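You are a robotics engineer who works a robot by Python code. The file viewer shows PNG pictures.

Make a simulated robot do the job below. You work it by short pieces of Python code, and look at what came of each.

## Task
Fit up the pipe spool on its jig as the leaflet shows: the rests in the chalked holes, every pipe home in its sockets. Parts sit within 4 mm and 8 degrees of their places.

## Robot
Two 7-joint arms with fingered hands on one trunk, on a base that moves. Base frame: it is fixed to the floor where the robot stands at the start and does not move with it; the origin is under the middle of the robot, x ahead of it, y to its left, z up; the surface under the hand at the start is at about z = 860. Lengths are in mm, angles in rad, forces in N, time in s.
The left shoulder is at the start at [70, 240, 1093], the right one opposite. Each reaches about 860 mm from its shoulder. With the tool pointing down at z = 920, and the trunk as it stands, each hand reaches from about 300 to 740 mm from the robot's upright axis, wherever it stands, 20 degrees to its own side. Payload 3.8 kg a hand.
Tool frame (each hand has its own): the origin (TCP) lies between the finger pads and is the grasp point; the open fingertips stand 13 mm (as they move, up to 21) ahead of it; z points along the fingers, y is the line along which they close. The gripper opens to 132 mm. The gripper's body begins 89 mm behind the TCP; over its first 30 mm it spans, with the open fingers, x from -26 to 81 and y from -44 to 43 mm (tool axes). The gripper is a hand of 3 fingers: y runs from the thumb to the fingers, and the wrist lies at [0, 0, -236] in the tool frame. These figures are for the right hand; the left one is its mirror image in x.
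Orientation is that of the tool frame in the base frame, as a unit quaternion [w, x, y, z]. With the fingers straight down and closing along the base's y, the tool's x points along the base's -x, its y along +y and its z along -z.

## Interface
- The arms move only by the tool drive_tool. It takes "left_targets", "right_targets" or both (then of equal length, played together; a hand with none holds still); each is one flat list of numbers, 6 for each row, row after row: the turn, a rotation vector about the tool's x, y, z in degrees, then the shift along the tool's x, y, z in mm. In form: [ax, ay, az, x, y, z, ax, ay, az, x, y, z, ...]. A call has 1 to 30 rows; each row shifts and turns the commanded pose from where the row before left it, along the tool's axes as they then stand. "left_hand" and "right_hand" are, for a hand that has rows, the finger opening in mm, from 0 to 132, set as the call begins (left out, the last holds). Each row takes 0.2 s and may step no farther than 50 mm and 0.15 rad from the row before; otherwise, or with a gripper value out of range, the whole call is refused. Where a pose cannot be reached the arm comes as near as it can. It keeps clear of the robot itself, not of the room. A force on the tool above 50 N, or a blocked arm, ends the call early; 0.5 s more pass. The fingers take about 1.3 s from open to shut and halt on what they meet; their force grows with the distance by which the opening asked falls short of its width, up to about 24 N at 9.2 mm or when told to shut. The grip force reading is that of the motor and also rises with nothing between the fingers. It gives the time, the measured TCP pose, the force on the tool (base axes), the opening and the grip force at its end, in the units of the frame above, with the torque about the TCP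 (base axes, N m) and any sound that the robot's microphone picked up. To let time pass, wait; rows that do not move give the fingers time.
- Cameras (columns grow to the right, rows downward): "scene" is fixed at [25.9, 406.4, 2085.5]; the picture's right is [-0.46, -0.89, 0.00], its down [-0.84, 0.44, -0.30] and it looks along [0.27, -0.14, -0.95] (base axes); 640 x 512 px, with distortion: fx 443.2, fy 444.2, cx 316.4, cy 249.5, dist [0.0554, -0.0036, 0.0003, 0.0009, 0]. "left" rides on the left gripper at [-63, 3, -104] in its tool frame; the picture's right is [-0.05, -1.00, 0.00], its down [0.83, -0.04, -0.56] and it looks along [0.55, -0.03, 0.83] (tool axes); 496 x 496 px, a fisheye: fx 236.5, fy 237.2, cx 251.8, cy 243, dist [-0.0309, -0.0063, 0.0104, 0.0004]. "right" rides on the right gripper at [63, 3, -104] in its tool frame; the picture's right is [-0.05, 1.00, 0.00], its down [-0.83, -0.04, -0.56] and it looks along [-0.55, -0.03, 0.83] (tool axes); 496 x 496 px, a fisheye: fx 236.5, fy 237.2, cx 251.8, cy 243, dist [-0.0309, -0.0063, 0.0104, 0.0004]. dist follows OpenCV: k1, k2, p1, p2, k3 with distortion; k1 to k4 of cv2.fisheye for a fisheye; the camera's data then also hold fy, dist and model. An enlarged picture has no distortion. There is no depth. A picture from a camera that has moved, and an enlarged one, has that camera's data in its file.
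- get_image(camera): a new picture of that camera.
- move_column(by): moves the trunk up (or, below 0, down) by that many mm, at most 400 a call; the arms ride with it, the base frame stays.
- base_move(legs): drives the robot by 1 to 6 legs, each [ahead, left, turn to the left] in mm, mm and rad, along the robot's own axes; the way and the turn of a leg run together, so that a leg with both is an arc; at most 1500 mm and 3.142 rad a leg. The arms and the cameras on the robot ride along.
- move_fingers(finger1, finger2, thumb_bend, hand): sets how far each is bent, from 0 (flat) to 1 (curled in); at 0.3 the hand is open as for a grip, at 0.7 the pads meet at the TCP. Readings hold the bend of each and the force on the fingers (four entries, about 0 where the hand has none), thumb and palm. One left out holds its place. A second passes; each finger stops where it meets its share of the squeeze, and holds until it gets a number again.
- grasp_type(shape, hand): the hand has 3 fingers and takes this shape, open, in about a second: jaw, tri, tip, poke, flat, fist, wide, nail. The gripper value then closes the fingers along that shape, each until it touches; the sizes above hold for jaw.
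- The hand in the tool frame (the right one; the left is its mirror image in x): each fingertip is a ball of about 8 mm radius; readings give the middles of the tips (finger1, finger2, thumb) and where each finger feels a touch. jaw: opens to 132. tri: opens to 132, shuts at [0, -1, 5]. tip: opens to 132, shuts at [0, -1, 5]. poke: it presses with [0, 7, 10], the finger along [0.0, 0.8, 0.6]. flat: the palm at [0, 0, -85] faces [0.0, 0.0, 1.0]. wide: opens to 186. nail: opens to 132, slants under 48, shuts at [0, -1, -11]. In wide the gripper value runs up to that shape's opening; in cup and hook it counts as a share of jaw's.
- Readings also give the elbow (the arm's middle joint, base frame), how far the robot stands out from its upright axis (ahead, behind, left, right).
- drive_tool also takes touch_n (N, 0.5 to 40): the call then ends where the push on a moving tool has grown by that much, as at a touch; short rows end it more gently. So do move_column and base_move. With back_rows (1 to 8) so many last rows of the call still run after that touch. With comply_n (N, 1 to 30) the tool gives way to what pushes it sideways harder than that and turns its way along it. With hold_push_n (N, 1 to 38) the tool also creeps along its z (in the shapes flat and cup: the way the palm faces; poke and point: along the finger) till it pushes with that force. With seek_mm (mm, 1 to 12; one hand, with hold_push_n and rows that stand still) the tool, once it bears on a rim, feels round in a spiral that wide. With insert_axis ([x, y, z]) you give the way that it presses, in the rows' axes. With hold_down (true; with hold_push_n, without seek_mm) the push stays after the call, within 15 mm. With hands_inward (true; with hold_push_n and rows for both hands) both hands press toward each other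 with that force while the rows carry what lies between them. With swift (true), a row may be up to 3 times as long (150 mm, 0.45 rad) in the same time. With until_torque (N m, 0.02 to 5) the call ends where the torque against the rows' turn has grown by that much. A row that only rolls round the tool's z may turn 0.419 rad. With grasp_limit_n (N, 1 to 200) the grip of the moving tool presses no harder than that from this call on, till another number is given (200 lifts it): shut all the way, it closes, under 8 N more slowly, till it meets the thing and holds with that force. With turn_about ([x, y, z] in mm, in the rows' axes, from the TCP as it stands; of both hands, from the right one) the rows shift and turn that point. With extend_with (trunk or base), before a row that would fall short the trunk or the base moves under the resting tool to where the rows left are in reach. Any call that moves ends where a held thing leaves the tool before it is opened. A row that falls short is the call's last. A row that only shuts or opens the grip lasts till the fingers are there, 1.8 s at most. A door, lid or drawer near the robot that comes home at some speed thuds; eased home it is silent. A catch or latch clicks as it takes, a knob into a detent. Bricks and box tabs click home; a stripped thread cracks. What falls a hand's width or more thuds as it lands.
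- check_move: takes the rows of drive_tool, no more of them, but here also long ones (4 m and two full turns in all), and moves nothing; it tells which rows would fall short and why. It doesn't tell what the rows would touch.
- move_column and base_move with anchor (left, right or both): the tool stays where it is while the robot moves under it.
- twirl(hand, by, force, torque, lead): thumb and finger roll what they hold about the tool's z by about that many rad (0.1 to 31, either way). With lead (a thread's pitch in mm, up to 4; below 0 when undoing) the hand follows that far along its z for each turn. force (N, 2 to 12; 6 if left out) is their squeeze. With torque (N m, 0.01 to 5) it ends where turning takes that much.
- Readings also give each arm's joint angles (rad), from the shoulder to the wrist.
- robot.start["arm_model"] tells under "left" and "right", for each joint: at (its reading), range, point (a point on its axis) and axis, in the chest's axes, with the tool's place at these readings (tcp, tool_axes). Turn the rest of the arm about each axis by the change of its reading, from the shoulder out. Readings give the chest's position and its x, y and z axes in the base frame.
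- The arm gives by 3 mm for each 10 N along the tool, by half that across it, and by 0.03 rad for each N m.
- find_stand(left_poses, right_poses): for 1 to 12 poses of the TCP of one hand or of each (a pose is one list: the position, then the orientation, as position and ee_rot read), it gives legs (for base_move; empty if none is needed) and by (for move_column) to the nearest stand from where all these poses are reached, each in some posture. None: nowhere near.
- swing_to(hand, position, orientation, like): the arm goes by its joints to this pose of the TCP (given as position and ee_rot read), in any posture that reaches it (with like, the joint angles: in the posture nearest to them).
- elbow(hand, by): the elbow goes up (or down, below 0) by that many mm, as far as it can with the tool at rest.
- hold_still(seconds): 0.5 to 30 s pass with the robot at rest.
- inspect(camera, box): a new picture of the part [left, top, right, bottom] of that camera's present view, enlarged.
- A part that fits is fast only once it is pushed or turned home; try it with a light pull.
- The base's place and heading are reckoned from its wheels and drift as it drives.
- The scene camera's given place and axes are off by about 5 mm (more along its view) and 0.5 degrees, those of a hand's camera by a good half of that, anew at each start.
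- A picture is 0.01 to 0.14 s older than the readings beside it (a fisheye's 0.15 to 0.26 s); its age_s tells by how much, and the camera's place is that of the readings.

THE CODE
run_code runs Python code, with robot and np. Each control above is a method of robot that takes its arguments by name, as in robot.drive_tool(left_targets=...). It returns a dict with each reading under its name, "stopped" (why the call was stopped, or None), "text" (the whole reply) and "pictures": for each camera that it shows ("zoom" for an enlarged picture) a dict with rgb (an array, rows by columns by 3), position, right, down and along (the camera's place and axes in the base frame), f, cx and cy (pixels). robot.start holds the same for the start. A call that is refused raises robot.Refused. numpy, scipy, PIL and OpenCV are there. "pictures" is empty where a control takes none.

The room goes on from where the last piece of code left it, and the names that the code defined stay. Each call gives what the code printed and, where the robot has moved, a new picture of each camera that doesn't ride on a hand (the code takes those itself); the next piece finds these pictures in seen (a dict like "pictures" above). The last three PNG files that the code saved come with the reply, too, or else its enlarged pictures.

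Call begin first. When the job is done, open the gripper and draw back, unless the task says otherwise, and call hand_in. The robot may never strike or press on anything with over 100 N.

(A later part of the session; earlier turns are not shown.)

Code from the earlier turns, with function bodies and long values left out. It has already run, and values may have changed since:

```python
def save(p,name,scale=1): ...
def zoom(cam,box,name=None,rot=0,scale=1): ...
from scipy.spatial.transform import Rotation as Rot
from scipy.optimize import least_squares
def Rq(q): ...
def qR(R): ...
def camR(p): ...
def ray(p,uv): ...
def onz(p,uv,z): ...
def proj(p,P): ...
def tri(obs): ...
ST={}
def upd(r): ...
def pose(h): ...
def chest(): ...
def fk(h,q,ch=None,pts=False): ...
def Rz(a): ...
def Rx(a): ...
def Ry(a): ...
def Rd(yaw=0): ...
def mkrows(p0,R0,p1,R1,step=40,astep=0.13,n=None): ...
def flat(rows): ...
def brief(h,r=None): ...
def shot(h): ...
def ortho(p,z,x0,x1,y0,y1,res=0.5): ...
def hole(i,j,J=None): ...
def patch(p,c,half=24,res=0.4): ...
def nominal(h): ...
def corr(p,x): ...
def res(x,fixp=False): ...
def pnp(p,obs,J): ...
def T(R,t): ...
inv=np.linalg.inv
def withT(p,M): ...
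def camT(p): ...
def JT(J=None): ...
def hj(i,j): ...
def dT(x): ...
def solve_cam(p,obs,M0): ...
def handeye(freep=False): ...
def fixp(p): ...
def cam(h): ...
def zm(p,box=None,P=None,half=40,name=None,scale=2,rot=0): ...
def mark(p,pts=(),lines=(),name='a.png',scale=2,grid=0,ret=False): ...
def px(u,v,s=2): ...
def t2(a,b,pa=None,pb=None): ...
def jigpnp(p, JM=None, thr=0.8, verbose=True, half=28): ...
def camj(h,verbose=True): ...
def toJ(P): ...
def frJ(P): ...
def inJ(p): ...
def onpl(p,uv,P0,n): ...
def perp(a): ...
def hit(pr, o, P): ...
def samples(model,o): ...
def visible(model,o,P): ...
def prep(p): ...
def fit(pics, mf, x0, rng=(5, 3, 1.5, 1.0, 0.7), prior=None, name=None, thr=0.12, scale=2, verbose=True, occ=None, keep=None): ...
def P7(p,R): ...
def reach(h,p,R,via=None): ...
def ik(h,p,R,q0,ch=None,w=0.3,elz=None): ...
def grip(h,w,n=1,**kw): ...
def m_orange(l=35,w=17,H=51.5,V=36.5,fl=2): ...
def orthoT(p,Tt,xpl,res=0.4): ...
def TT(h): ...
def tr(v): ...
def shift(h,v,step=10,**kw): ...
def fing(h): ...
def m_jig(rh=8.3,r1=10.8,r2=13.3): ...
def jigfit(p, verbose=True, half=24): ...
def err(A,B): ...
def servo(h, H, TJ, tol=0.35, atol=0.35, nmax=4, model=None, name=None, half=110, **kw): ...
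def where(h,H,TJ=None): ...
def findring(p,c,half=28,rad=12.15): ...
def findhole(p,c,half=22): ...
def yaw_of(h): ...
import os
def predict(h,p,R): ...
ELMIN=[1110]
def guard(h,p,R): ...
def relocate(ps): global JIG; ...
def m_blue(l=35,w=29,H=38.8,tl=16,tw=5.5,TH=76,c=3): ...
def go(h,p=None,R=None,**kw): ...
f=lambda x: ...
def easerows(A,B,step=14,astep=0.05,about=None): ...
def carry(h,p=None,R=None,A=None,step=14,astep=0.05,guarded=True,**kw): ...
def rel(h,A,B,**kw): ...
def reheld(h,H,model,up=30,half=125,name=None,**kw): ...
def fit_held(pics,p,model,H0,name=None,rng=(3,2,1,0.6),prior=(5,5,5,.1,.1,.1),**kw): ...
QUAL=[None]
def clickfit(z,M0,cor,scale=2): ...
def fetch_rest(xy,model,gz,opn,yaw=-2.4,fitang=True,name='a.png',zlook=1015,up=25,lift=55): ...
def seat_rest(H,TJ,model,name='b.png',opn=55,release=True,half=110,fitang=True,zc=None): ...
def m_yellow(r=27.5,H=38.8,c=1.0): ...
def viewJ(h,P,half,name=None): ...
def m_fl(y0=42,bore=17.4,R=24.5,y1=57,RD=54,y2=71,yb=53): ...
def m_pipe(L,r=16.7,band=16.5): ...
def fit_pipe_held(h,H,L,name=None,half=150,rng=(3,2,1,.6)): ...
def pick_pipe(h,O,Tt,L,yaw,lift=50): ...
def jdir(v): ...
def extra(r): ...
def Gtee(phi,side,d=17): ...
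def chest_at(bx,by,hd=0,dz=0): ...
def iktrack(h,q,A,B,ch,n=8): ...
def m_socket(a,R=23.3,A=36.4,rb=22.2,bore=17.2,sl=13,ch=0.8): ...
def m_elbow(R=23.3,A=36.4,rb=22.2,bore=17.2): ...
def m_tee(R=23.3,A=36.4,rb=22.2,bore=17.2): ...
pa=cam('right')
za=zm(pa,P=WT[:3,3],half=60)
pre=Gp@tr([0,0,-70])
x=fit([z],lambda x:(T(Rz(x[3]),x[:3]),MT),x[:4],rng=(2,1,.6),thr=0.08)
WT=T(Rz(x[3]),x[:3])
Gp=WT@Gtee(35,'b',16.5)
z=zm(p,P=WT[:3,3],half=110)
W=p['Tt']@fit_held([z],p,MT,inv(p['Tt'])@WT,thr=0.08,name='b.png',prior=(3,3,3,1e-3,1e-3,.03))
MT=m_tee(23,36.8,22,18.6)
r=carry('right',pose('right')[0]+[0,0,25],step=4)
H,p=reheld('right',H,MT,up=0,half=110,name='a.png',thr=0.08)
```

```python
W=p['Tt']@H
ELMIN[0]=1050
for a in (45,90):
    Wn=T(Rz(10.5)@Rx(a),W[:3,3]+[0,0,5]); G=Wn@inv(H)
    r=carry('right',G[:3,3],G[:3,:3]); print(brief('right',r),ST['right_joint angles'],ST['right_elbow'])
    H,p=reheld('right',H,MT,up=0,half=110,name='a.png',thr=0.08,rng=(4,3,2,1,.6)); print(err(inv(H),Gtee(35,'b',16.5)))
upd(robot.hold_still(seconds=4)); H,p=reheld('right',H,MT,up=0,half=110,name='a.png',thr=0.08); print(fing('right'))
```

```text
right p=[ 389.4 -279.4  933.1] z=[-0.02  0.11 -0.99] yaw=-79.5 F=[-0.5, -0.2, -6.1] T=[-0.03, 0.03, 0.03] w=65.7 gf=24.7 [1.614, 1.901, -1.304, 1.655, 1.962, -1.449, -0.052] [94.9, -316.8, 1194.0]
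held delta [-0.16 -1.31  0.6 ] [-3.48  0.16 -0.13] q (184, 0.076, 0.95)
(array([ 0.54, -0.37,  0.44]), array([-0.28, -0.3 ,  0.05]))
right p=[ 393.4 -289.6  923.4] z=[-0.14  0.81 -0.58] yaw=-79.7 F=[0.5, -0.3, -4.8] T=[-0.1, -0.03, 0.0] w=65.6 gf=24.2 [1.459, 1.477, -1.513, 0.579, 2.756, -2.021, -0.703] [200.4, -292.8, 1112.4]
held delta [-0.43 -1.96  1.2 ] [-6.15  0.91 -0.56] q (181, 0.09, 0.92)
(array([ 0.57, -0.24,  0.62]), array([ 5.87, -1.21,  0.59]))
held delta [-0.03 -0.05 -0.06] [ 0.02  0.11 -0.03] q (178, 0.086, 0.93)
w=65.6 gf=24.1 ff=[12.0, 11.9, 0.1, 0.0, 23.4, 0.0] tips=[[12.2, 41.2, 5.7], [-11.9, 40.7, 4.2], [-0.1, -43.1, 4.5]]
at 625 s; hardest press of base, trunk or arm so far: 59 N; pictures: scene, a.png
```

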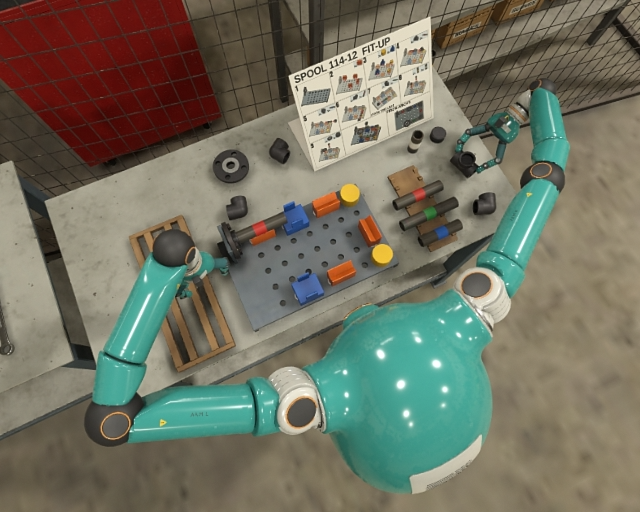

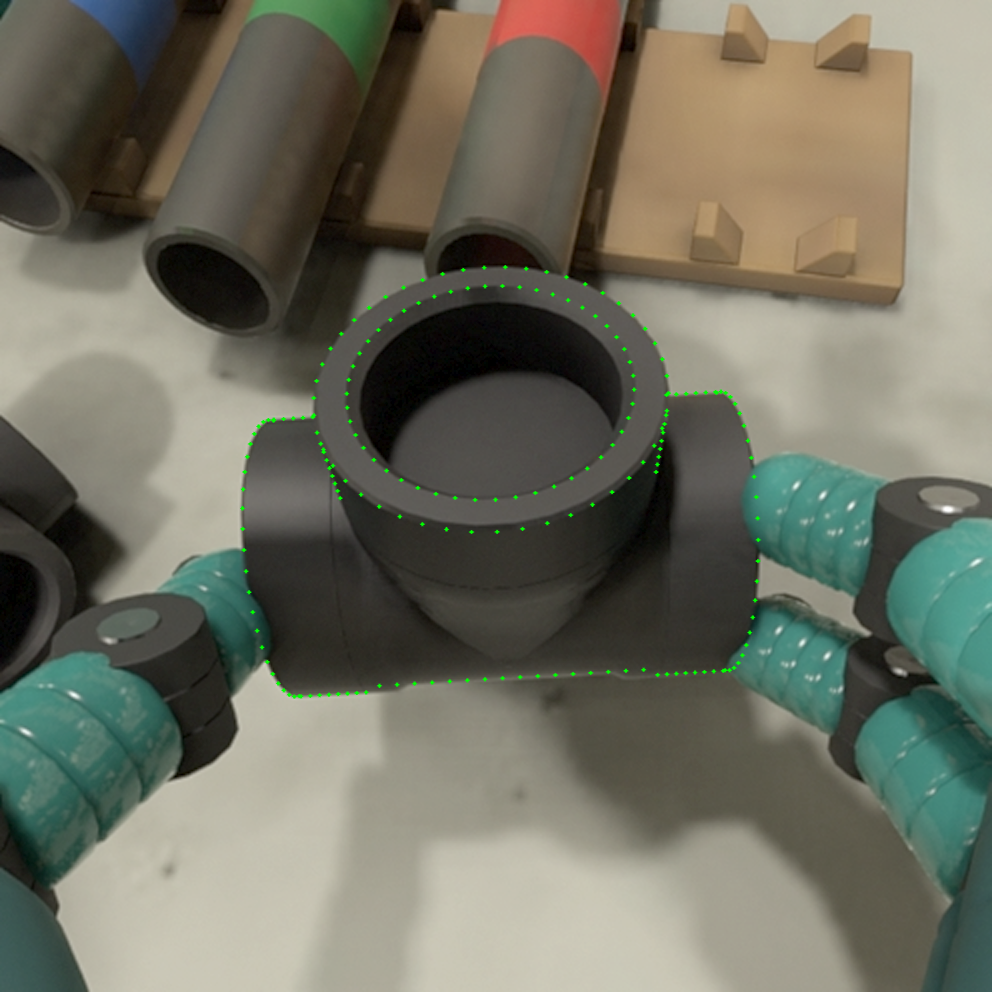

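```python
Hplace=H.copy()
r=carry('right',[389,-275,940],Rd(-79.5)); r=carry('right',[370,-250,1010],Rd(-50)); r=carry('right',[360,-20,1015],Rd(-2)); r=carry('right',[350,230,1020],Rd(-2)); print(ST['right_joint angles'],ST['right_elbow'])
TN=T(np.array([[0,1,0],[0,0,1],[1,0,0.]]).T,[-200,-72,61.3]); print(np.linalg.det(TN[:3,:3]))
G=JT()@tr([0,0,55])@TN@inv(Hplace); print(G)
print([(q,round(e,1),el) for q,e,el in predict('right',G[:3,3],G[:3,:3])])
print(reach('right',G[:3,3]-[0,0,55],G[:3,:3],via=[(G[:3,3],G[:3,:3])]))
```

```text
[2.234, 0.771, -1.236, 1.871, 1.941, -1.641, 0.082] [338.3, -69.1, 1229.6]
1.0
[[  -0.49    0.07   -0.87  282.95]
 [   0.02    1.      0.06  309.28]
 [   0.87    0.01   -0.49 1020.25]
 [   0.      0.      0.      1.  ]]
[(array([ 2.1 ,  0.59, -1.18,  1.51,  2.27, -1.76, -0.03]), 0.0, array([ 358.18,  -22.29, 1174.05])), (array([ 1.93,  0.38, -1.15,  1.21,  2.56, -1.86, -0.04]), 0.0, array([ 361.55,   25.92, 1103.81]))]
every row is in reach
at 641 s; hardest press of base, trunk or arm so far: 59 N; pictures: scene
```

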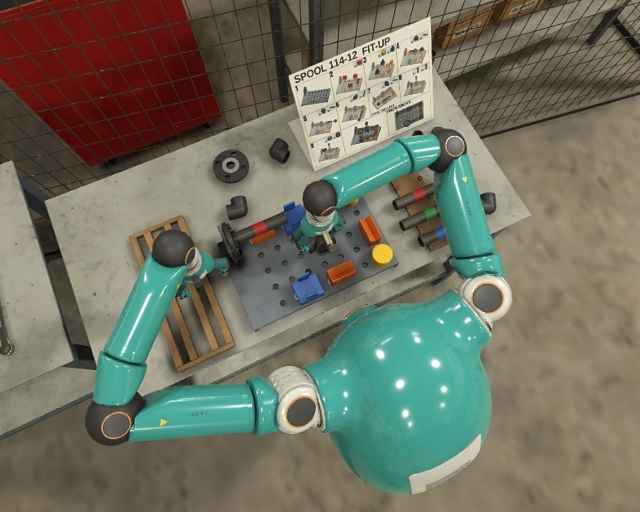

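```python
ELMIN[0]=1040
r=carry('right',G[:3,3],G[:3,:3]); print(brief('right',r),ST['right_joint angles'],ST['right_elbow'])
H,p=reheld('right',Hplace,MT,up=0,half=110,name='a.png',thr=0.08,rng=(4,3,2,1,.6)); Jp=jigfit(p); print(err(inv(Jp)@p['Tt']@H,TN))
save(p,'b.png',2)
```

```text
right p=[ 282.8  308.5 1019.3] z=[-0.87  0.07 -0.49] yaw=-3.9 F=[-0.1, -0.6, -5.4] T=[0.05, -0.09, -0.02] w=64.9 gf=23.7 [1.941, 0.394, -1.18, 1.213, 2.574, -1.854, -0.065] [357.9, 25.1, 1108.4]
held delta [-0.68 -0.53  1.08] [-3.49  1.05 -1.16] q (169, 0.061, 0.98)
jig n 5 res 0.08 d at tcp [-0.15  0.75 -1.08]
(array([ 0.64,  0.37, 52.5 ]), array([-0.79, -3.46,  0.89]))
at 647 s; hardest press of base, trunk or arm so far: 59 N; pictures: scene, a.png, b.png
```

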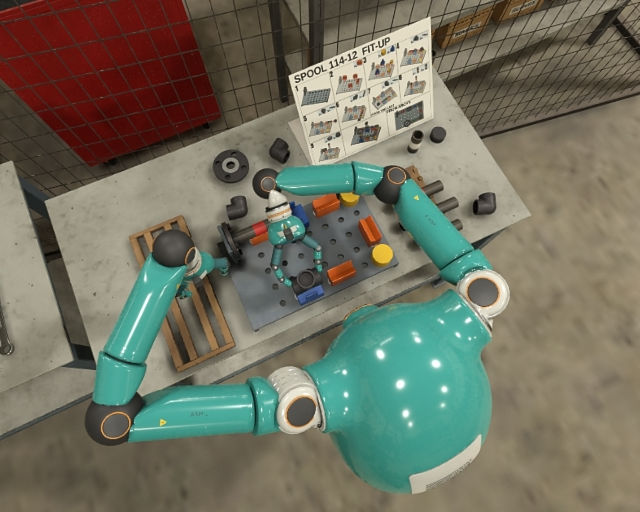

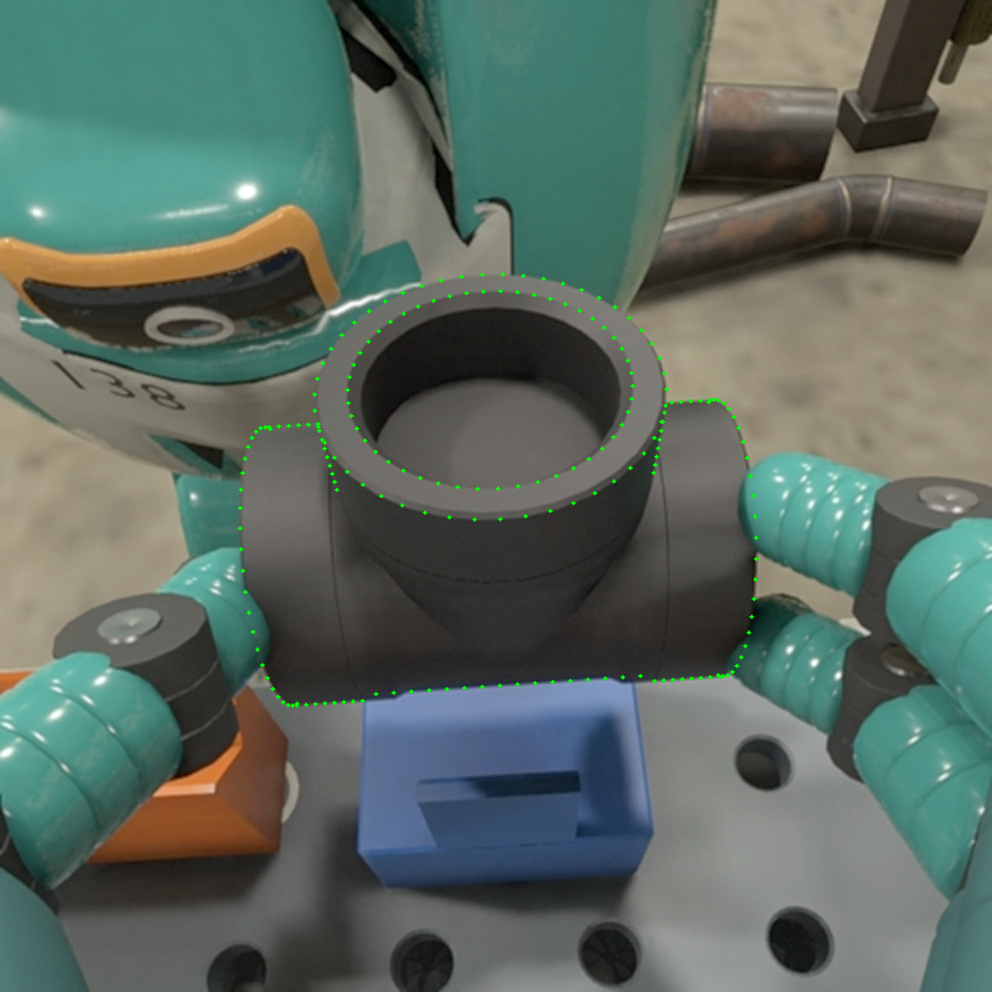

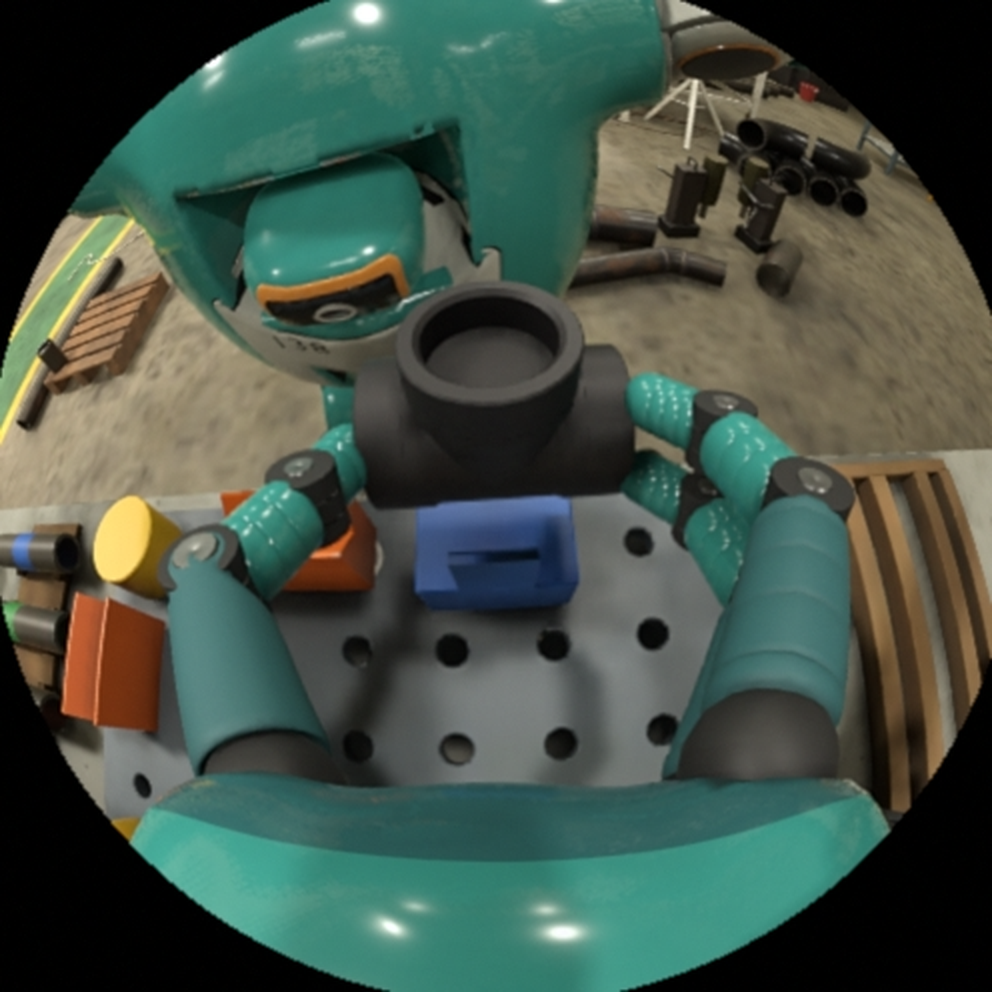

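```python
TNa=T(Ry(-1.5)@TN[:3,:3],TN[:3,3])
p,Jp,H=servo('right',H,tr([0,0,27])@TNa,tol=0.7,atol=0.8,nmax=3); print(ST['right_elbow'],ST['right_joint angles'])
r=shift('right',[0,0,-32],step=2,touch_n=4); print(brief('right',r)[:150],ST['right_elbow'])
H,p=reheld('right',H,MT,up=0,half=110,name='a.png',thr=0.08,rng=(4,3,2,1,.6)); Jp=jigfit(p); print(err(inv(Jp)@p['Tt']@H,TN),ST['right_mean force'])
```

```text
jig n 4 res 0.08 d at tcp [-0.14  0.66 -1.25]
 err [ 0.55  0.32 25.42] [-0.8  -1.98  0.89]
 err [ 0.46 -0.83  0.83] [-0.29  0.1  -0.16]
 err [0.5  0.37 0.05] [-0.2   0.09 -0.12]
[362.6, 20.3, 1089.3] [1.878, 0.387, -1.201, 1.21, 2.555, -1.827, -0.108]
right p=[282.1 307.5 993.4] z=[-0.89  0.09 -0.45] yaw=-4.8 F=[-1.0, 0.0, -2.8] T=[-0.05, -0.04, -0.03] w=55.4 gf=24.0 STOP: stopped in row 1 (right ha [358.1, 20.0, 1087.5]
held delta [-2.75 -3.78  0.83] [-6.11 -2.47 -1.26] q (91, 0.095, 0.84)
jig n 5 res 0.11 d at tcp [-0.38  1.52 -0.96]
(array([ 0.36, -2.47, 23.38]), array([-1.53, -7.49, -2.59])) [-1.52, -0.3, -3.36]
at 652 s; hardest press of base, trunk or arm so far: 59 N; pictures: scene, a.png
```

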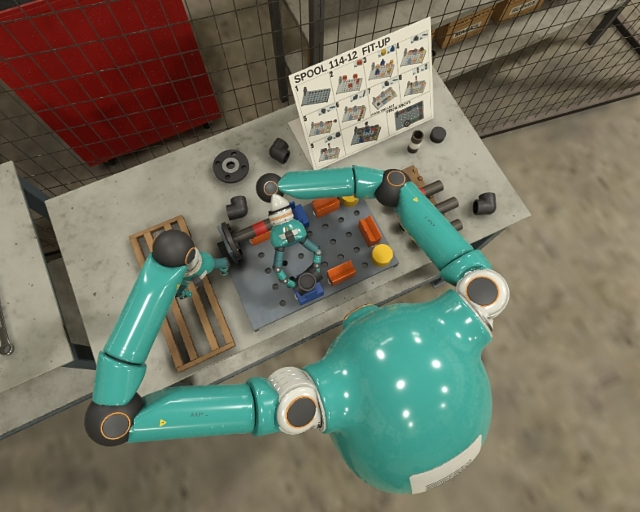

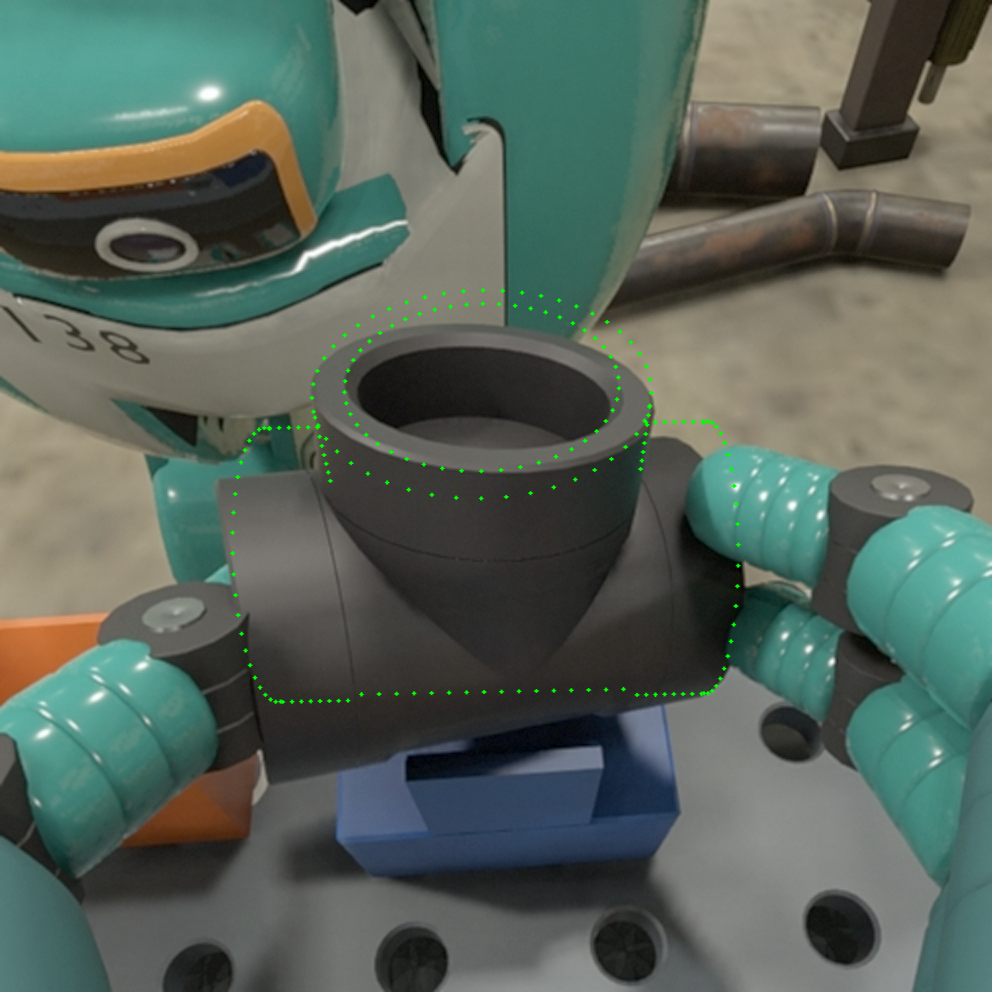

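```python
z=zm(p,P=(p['Tt']@H)[:3,3],half=110,name='b.png'); W0=p['Tt']@H
def silfit(z,M0,model,pts,scale=2,verbose=True):
    # fit so that clicked outline points lie on visible model edges
    U=np.array([px(*q,scale) for q in pts])
    from scipy.spatial import cKDTree
    x=np.zeros(6)
    for it in range(12):
        M=M0@dT(x); Mi=inv(M); o=Mi[:3,:3]@z['position']+Mi[:3,3]; P,Tn=samples(model,o); v=visible(model,o,P); P,Tn=P[v],Tn[v]
        uv=proj(z,P@M[:3,:3].T+M[:3,3]); t=proj(z,(P+.2*Tn)@M[:3,:3].T+M[:3,3])-uv; t/=np.linalg.norm(t,axis=1,keepdims=True)+1e-9; n=np.c_[-t[:,1],t[:,0]]
        d,i=cKDTree(uv).query(U)
        def f(x):
            M=M0@dT(x); D=proj(z,P[i]@M[:3,:3].T+M[:3,3])-U; return np.r_[(D*n[i]).sum(1),(D*t[i]).sum(1)*0.1,x[:3]*0.02]
        s=least_squares(f,x,loss='soft_l1',f_scale=2); x=s.x
    return M0@dT(x),s.cost
pts=[(313,388),(483,324),(653,408),(480,472),(380,455),(590,455),(360,345),(600,350),(219,480),(270,475),(312,472),(240,620),(272,780),(340,768),(480,738),(620,712),(720,695),(745,590),(668,437),(700,455),(325,470),(640,480)]
res=[]
for roll in(-10,-20,-30):
    for yw in(-15,0,15):
        M,c=silfit(z,W0@T(Rx(roll)@Ry(yw),[0,0,0]),MT,pts); res.append((c,M))
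res.sort(key=lambda a:a[0]); print([round(c,1) for c,_ in res])
H=fit_held([z],p,MT,inv(p['Tt'])@res[0][1],thr=0.08,name='a.png',rng=(2,1,.6)); Wj=inv(Jp)@p['Tt']@H; print(Wj,err(Wj,TN)); print(fing('right'),ST.get('right_touch')); print(H)
os.remove('b.png')
```

```text
[np.float64(15.7), np.float64(15.7), np.float64(15.7), np.float64(15.7), np.float64(148.6), np.float64(190.5), np.float64(223.2), np.float64(263.6), np.float64(282.8)]
held delta [ 0.95  0.95 -0.54] [ 0.32 -3.83  0.46] q (101, 0.081, 0.87)
[[  -0.14   -0.35    0.93 -189.88]
 [   0.98    0.11    0.19  -79.44]
 [  -0.16    0.93    0.33   83.96]
 [   0.      0.      0.      1.  ]] (array([10.12, -7.44, 22.66]), array([ -7.93, -20.14,   9.61]))
w=55.4 gf=24.0 ff=[10.3, 15.8, 0.0, 0.0, 24.7, 0.0] tips=[[12.0, 33.1, 4.9], [-12.4, 39.7, 6.0], [0.1, -35.3, 2.6]] [[9.8, 31.9, 13.4], [-11.2, 35.3, 3.8], [0.0, -29.1, 4.3]]
[[ -0.08   0.99  -0.13 -11.46]
 [  0.97   0.11   0.24  -9.12]
 [  0.25  -0.1   -0.96  12.81]
 [  0.     0.     0.     1.  ]]
at 652 s; hardest press of base, trunk or arm so far: 59 N; pictures: a.png
```

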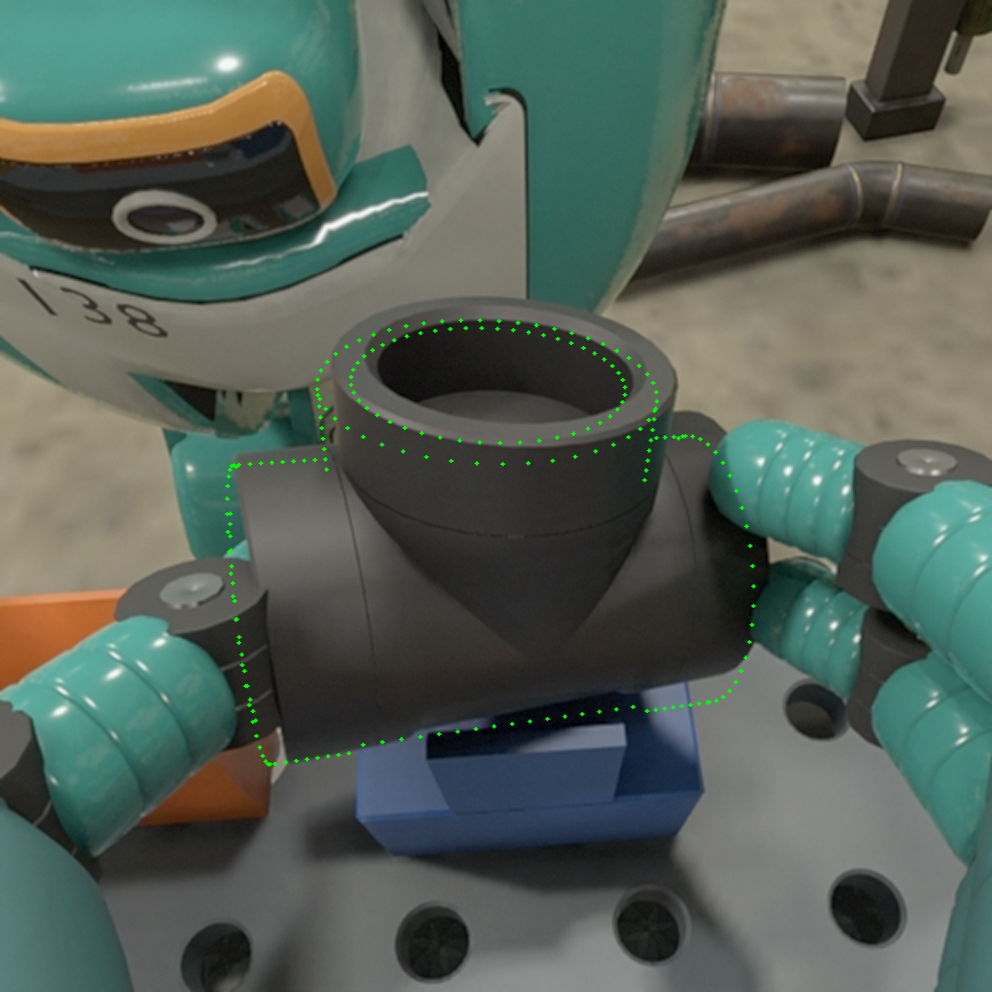

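```python
pts2=[(a+22,b-27) for a,b in pts]
M,c=silfit(z,res[0][1],MT,pts2); print(c)
H=fit_held([z],p,MT,inv(p['Tt'])@M,thr=0.08,name='a.png',rng=(2,1,.6),scale=1.5); Wj=inv(Jp)@p['Tt']@H; print(Wj,err(Wj,TN))
print('tips in tee frame',(inv(H)@np.c_[np.array(ST['right_fingertips']),np.ones(3)].T).T[:,:3])
```

```text
21.878484904698208
held delta [-0.9   1.24  1.63] [ 0.24  2.59 -1.45] q (155, 0.114, 0.83)
[[  -0.22   -0.26    0.94 -191.17]
 [   0.96    0.13    0.26  -77.39]
 [  -0.19    0.96    0.22   86.62]
 [   0.      0.      0.      1.  ]] (array([ 8.83, -5.39, 25.32]), array([ -9.47, -14.15,  13.99]))
tips in tee frame [[ 33.73  27.18  14.87]
 [ 42.06   4.23  21.51]
 [-30.57   6.34  -1.13]]
at 652 s; hardest press of base, trunk or arm so far: 59 N; pictures: a.png
```

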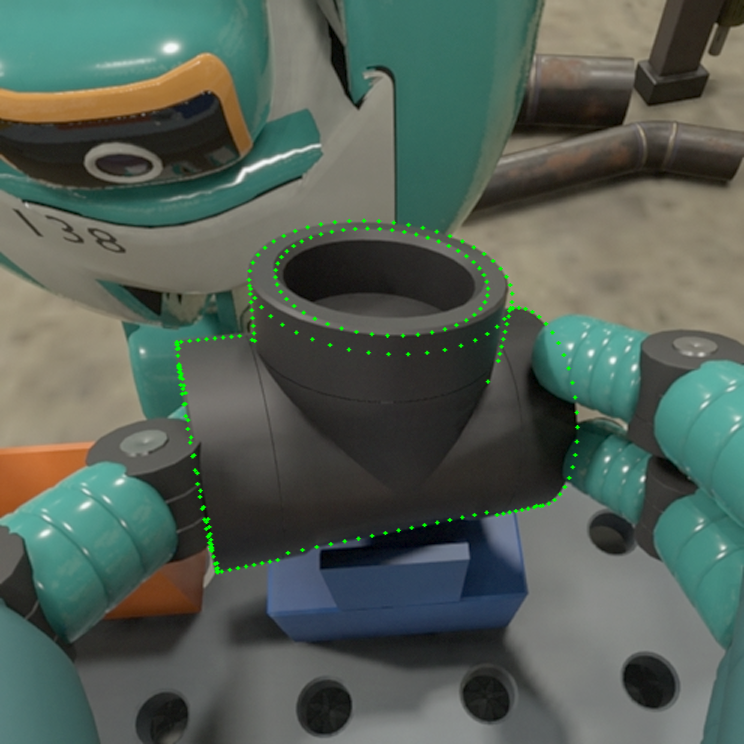

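```python
best=None
for d in(-6,-10,-14):
    Hx=fit_held([z],p,MT,H@T(Rx(d),[0,0,0]),thr=0.08,rng=(2,1,.6)); 
    if best is None or QUAL[0][0]*QUAL[0][2]>best[0]: best=(QUAL[0][0]*QUAL[0][2],Hx)
H=best[1]; Wj=inv(Jp)@p['Tt']@H; print(Wj)
ax=Wj[:3,0]; rv=np.cross(ax,[0,1,0]); Rc=Rot.from_rotvec(rv/np.linalg.norm(rv)*np.arcsin(np.linalg.norm(rv))).as_matrix()
Wt=T(Rc@Wj[:3,:3],[-200,-75,79]); print('roll',np.degrees(np.arcsin(Wt[0,1])))
G=Jp@Wt@inv(H); print([(q,round(e,1),el) for q,e,el in predict('right',G[:3,3],G[:3,:3])])
r=carry('right',G[:3,3],G[:3,:3],A=p['Tt'],step=1,astep=0.02,touch_n=8); print(brief('right',r),fing('right'))
p=cam('right'); z=zm(p,[140,130,370,360],name='b.png'); Jp=jigfit(p)
H=fit_held([z],p,MT,H,thr=0.08,rng=(4,3,2,1,.6),name='a.png'); Wj=inv(Jp)@p['Tt']@H; print(Wj,ST['right_mean force']); os.remove('b.png')
```

```text
held delta [-0.09  0.26  0.23] [ 1.91  0.5  -0.53] q (199, 0.081, 0.88)
held delta [0.02 0.3  0.32] [ 1.82  0.9  -0.87] q (176, 0.134, 0.73)
held delta [0.11 0.07 0.06] [ 0.21  0.92 -0.71] q (141, 0.13, 0.77)
[[  -0.22   -0.33    0.92 -191.04]
 [   0.95    0.12    0.28  -77.39]
 [  -0.2     0.94    0.29   86.95]
 [   0.      0.      0.      1.  ]]
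roll -18.393507054464777
[(array([ 1.72,  0.59, -1.11,  1.52,  2.52, -1.5 , -0.11]), 0.0, array([ 353.91,  -56.48, 1058.42]))]
right p=[274.8 307.3 986. ] z=[-0.83  0.37 -0.42] yaw=-17.9 F=[-0.2, -0.8, -5.7] T=[-0.01, -0.04, -0.07] w=55.1 gf=23.9 w=55.1 gf=23.9 ff=[10.2, 14.9, 0.0, 0.0, 25.2, 0.0] tips=[[12.5, 31.4, 5.0], [-12.4, 39.7, 6.0], [0.1, -35.3, 2.6]]
jig not seen 2
held delta [-0.16 -0.45 -0.  ] [-1.28 -0.36  0.01] q (194, 0.103, 0.91)
[[  -0.     -0.34    0.94 -198.57]
 [   1.     -0.01   -0.    -75.55]
 [   0.01    0.94    0.34   79.81]
 [   0.      0.      0.      1.  ]] [-0.46, 0.22, -5.34]
at 656 s; hardest press of base, trunk or arm so far: 59 N; pictures: scene, a.png
```

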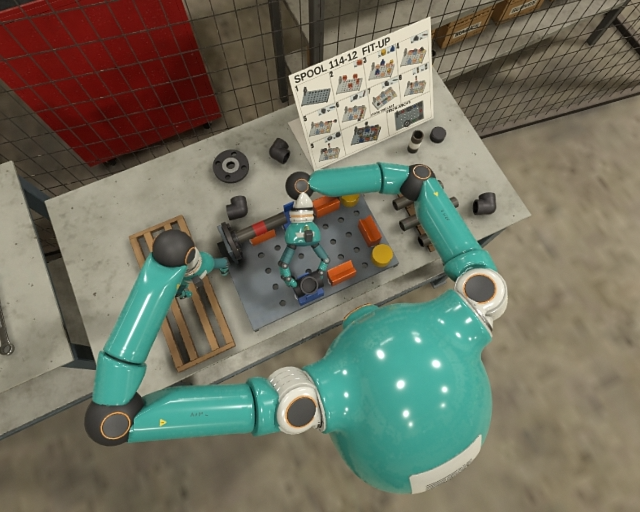

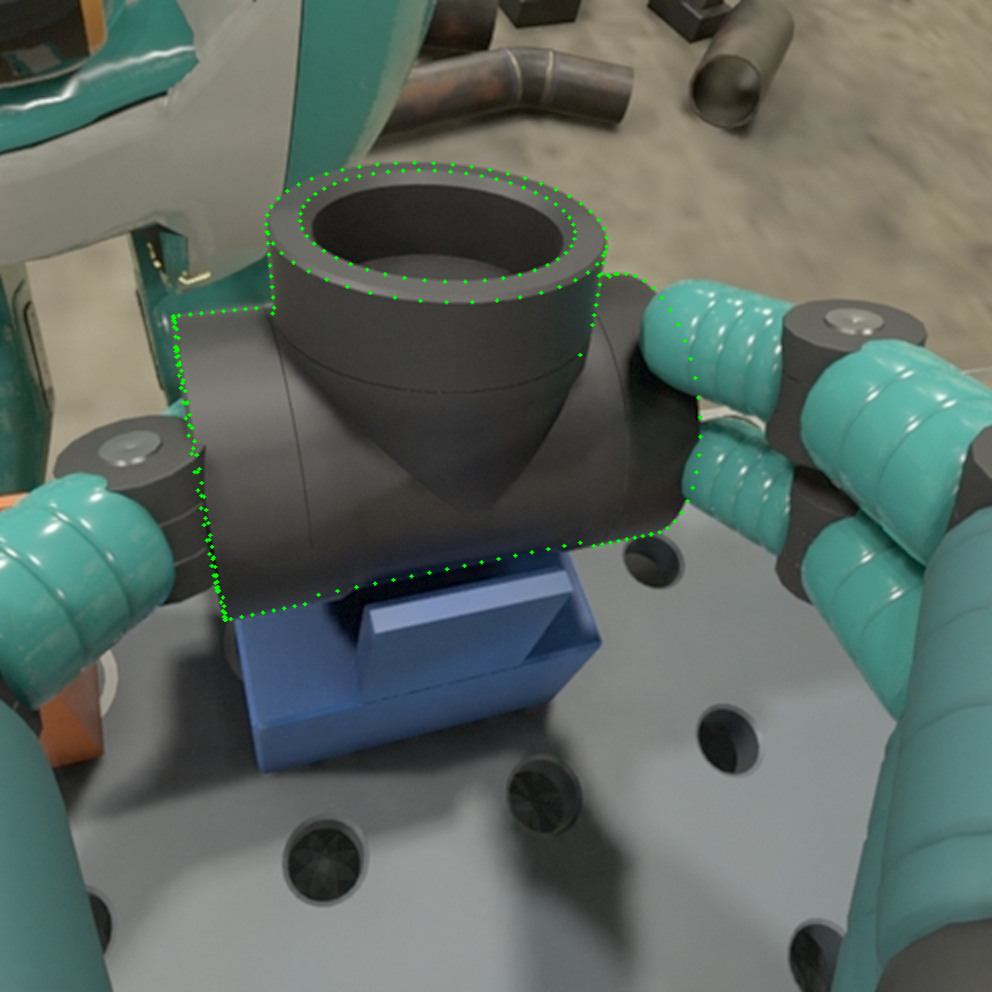

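```python
ELMIN[0]=1020
for k in range(3):
    r=shift('right',jdir([-0.5,0,-9]),step=1,touch_n=8); print(brief('right',r)[:170],ST['right_elbow'])
    p=cam('right'); z=zm(p,[140,130,370,360]); 
    best=None
    for d in(0,7,14):
        Hx=fit_held([z],p,MT,H@T(Rx(d),[0,0,0]),thr=0.08,rng=(3,2,1,.6))
        if best is None or QUAL[0][0]*QUAL[0][2]>best[0]: best=(QUAL[0][0]*QUAL[0][2],Hx)
    H=fit_held([z],p,MT,best[1],thr=0.08,rng=(1,.6),name='a.png',scale=1.5); Wj=inv(JT())@p['Tt']@H; print(err(Wj,TN),ST['right_mean force'],fing('right'))
    if r['stopped']: break
```

```text
right p=[274.2 308.2 980.1] z=[-0.83  0.37 -0.42] yaw=-17.7 F=[0.3, 0.1, -3.2] T=[0.02, -0.02, -0.05] w=54.8 gf=24.2 STOP: stopped in row 10 (right hand): the force on th [353.7, -55.0, 1052.8]
held delta [0.08 0.13 0.18] [-0.22 -0.22 -0.03] q (191, 0.109, 0.92)
held delta [ 0.07 -0.11  0.11] [-3.13  0.24 -0.72] q (174, 0.147, 0.8)
held delta [ 0.19 -1.42 -0.56] [ 0.06  0.08 -0.98] q (138, 0.134, 0.74)
held delta [0.   0.01 0.02] [-0.    0.03 -0.  ] q (192, 0.109, 0.91)
(array([ 0.88, -2.01, 13.15]), array([  0.43, -20.28,  -0.22])) [-0.16, 0.84, -2.78] w=54.8 gf=24.2 ff=[9.5, 16.6, 0.0, 0.1, 25.6, 0.0] tips=[[11.8, 31.6, 5.0], [-12.4, 39.7, 6.0], [0.1, -35.3, 2.6]]
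at 659 s; hardest press of base, trunk or arm so far: 59 N; pictures: scene, a.png
```

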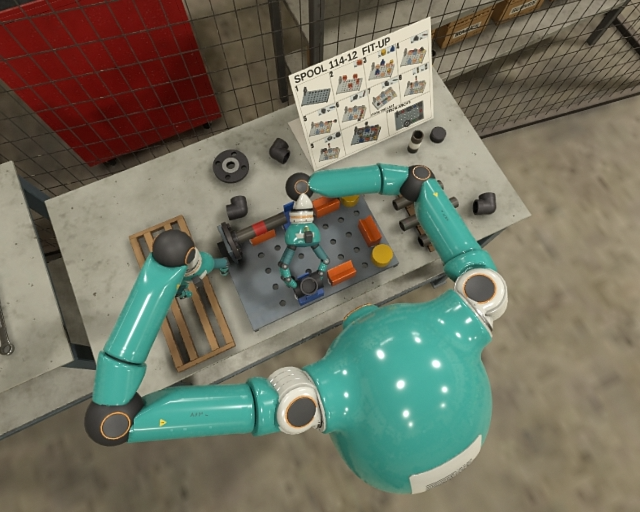

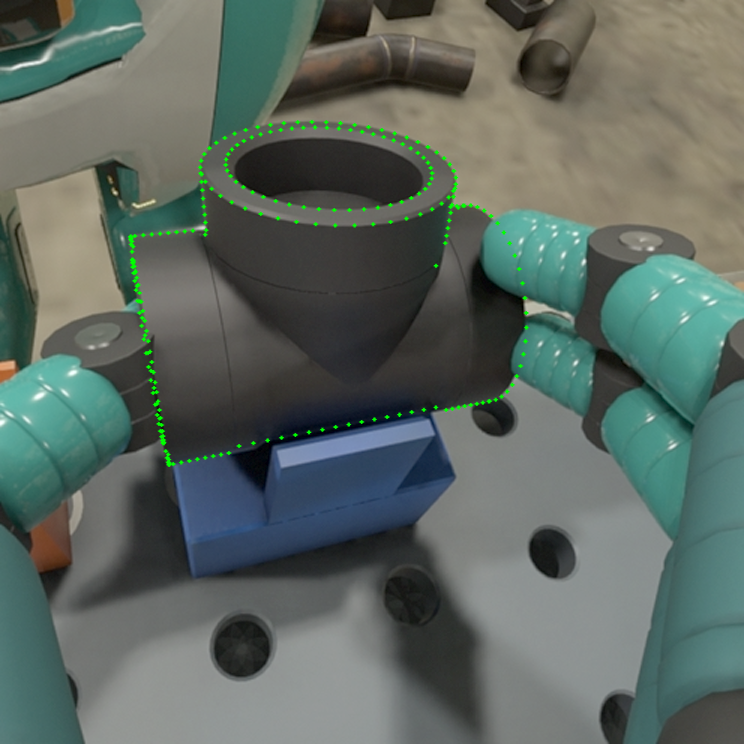

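```python
r=grip('right',68); print(brief('right',r),extra(r)[2:])
r=grip('right',98); print(brief('right',r),extra(r)[2:])
p=cam('right'); z=zm(p,[140,150,370,380],name='a.png')
```

```text
right p=[273.1 306.4 980.9] z=[-0.83  0.37 -0.42] yaw=-17.8 F=[0.2, 0.9, 1.0] T=[0.02, -0.01, 0.0] w=68.8 gf=0.0 []
right p=[273.2 306.5 980.9] z=[-0.83  0.37 -0.42] yaw=-17.8 F=[-0.7, 0.2, 0.3] T=[0.01, 0.0, -0.01] w=96.1 gf=0.1 []
at 662 s; hardest press of base, trunk or arm so far: 59 N; pictures: scene, a.png
```

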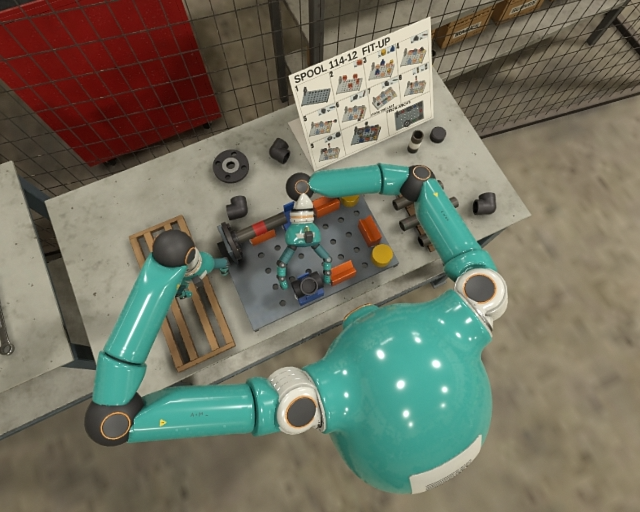

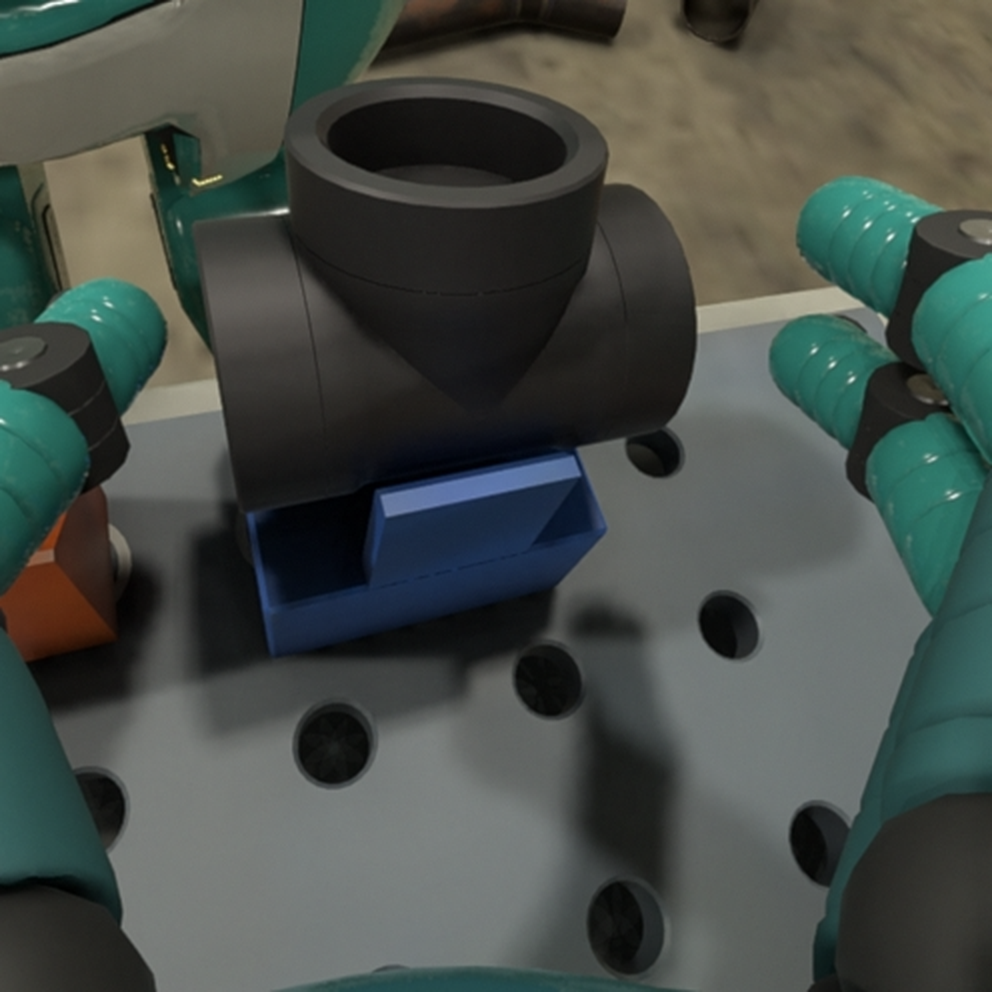

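```python
WTj=Wj.copy()
r=shift('right',[10,0,60],step=10); r=go('right',[330,290,1060],Rd(0),step=25); ELMIN[0]=1100
def Gbranch(b=26,camside=-1):
    # tee frame: x run, y branch, z normal. camera toward camside*x (right hand)
    z=np.array([0,-1.,0]); x=np.array([camside,0,0.]); return T(np.array([x,np.cross(z,x),z]).T,[0,b+4.5,0])
G=JT()@WTj@Gbranch(); pre=G@tr([0,0,-60]); print(pre)
print(reach('right',G[:3,3],G[:3,:3],via=[(pre[:3,3],pre[:3,:3])]))
r=go('right',pre[:3,3],pre[:3,:3],hand=70,step=25); print(ST['right_joint angles'],ST['right_elbow'])
H,p=reheld('right',inv(TT('right'))@JT()@WTj,MT,up=0,half=80,name='a.png',thr=0.08,rng=(4,3,2,1,.6)); Jp=jigfit(p); print(err(inv(Jp)@p['Tt']@H,TN))
```

```text
[[  -0.04   -0.94    0.35  234.49]
 [  -1.      0.04   -0.01  308.12]
 [  -0.01   -0.35   -0.94 1051.43]
 [   0.      0.      0.      1.  ]]
every row is in reach
[2.459, 0.415, -1.133, 2.061, 1.806, -1.714, -0.885] [311.7, 56.5, 1281.5]
held delta [-0.26 -0.63 -0.15] [-0.25 -0.19  2.32] q (219, 0.158, 0.76)
jig n 11 res 0.06 d at tcp [-1.2   1.54 -0.85]
(array([ 0.42, -0.75, 11.48]), array([  2.67, -20.7 ,   0.04]))
at 670 s; hardest press of base, trunk or arm so far: 59 N; pictures: scene, a.png
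```

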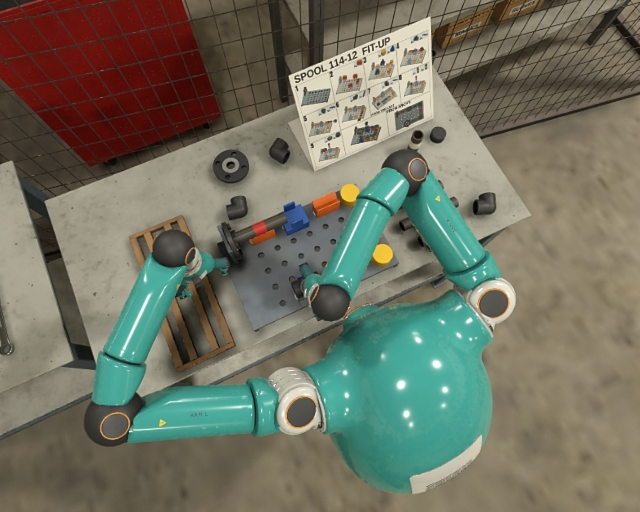

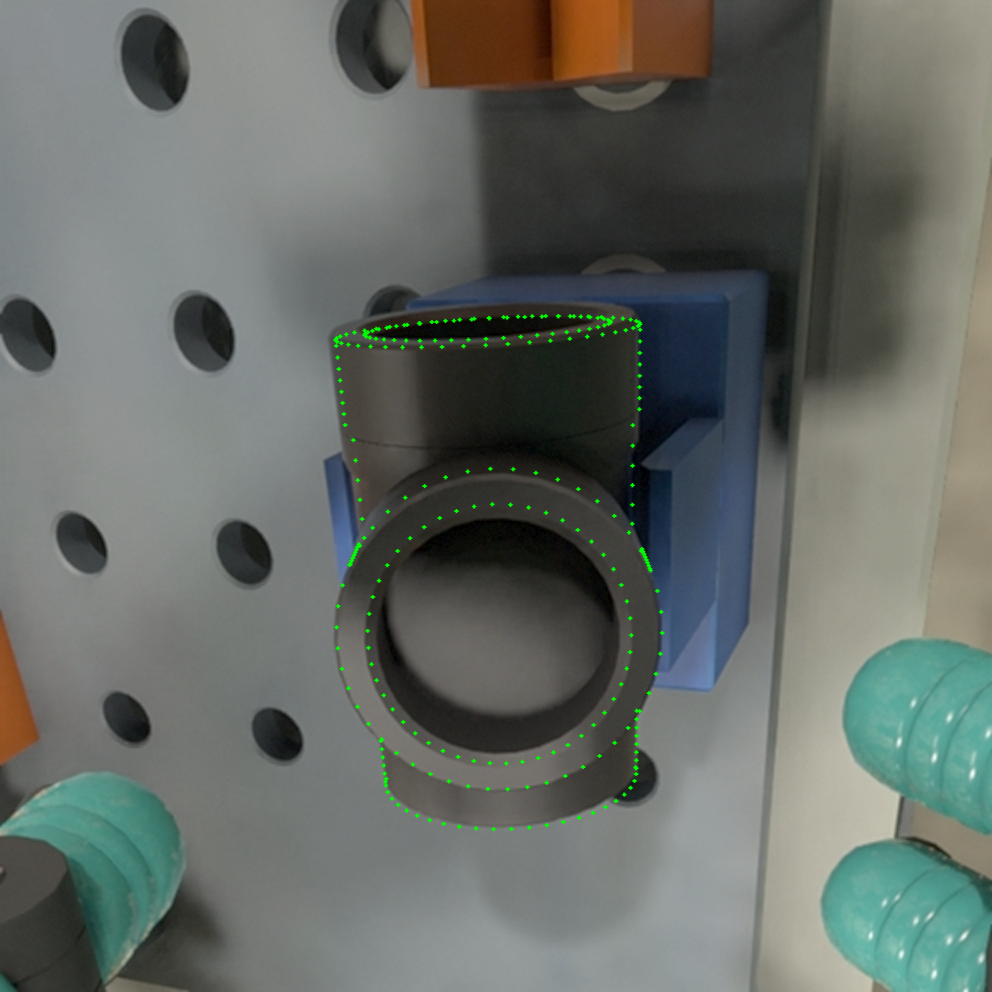

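```python
def multifit(pics,p,model,H0,name=None,prior=(5,5,5,.1,.1,.1),amp=(1.5,4),n=8,thr=0.08,scale=2,seed=0,**kw):
    rs=np.random.RandomState(seed); best=None; free=np.array(prior)>2e-3
    for k in range(n):
        d=np.r_[rs.randn(3)*amp[0],np.radians(rs.randn(3)*amp[1])]*free*(k>0)
        base=H0 if (best is None or k<n//2) else best[1]
        if k>=n//2: d*=0.5
        x=fit(pics,lambda x:(p['Tt']@base@dT(d)@dT(x),model),np.zeros(6),rng=(3,2,1,.6),prior=prior,verbose=False,thr=thr,**kw)
        sc=QUAL[0][0]*QUAL[0][2]*(1-QUAL[0][1])
        if best is None or sc>best[0]: best=(sc,base@dT(d)@dT(x))
    x=fit(pics,lambda x:(p['Tt']@best[1]@dT(x),model),np.zeros(6),rng=(.8,.6),prior=prior,verbose=False,thr=thr,name=name,scale=scale,**kw); Hn=best[1]@dT(x)
    D=inv(H0)@Hn; print('multi delta',D[:3,3],np.degrees(Rot.from_matrix(D[:3,:3]).as_rotvec()),'q',QUAL[0]); return Hn
z=zm(p,P=(p['Tt']@H)[:3,3],half=80)
H=multifit([z],p,MT,H,name='a.png',scale=1.5); Wj=inv(Jp)@p['Tt']@H; print(err(Wj,TN))
G=p['Tt']@H@Gbranch(26); grip('right',64)
r=rel('right',p['Tt'],G@tr([0,0,-20]),step=10,touch_n=5); r=rel('right',G@tr([0,0,-20]),G,step=3,touch_n=5); print(brief('right',r))
p=cam('right'); z=zm(p,P=G[:3,3],half=110); H=multifit([z],p,MT,inv(Gbranch(26)),name='b.png',scale=1.5); print(err(inv(H),Gbranch(26)))
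```

```text
multi delta [-1.27  1.4   0.26] [-0.17  0.56 -2.3 ] q (265, 0.125, 0.87)
(array([ 0.17, -2.08, 12.83]), array([  0.29, -20.88,   0.17]))
right p=[256.1 305.5 994.7] z=[ 0.35 -0.01 -0.94] yaw=87.4 F=[0.2, 0.3, -0.1] T=[-0.01, 0.0, -0.01] w=63.4 gf=0.1
multi delta [0.68 1.01 0.12] [-0.22 -0.09 -0.09] q (252, 0.11, 0.88)
(array([-0.73, -1.01, -0.01]), array([0.22, 0.09, 0.09]))
at 675 s; hardest press of base, trunk or arm so far: 59 N; pictures: scene, a.png, b.png
```

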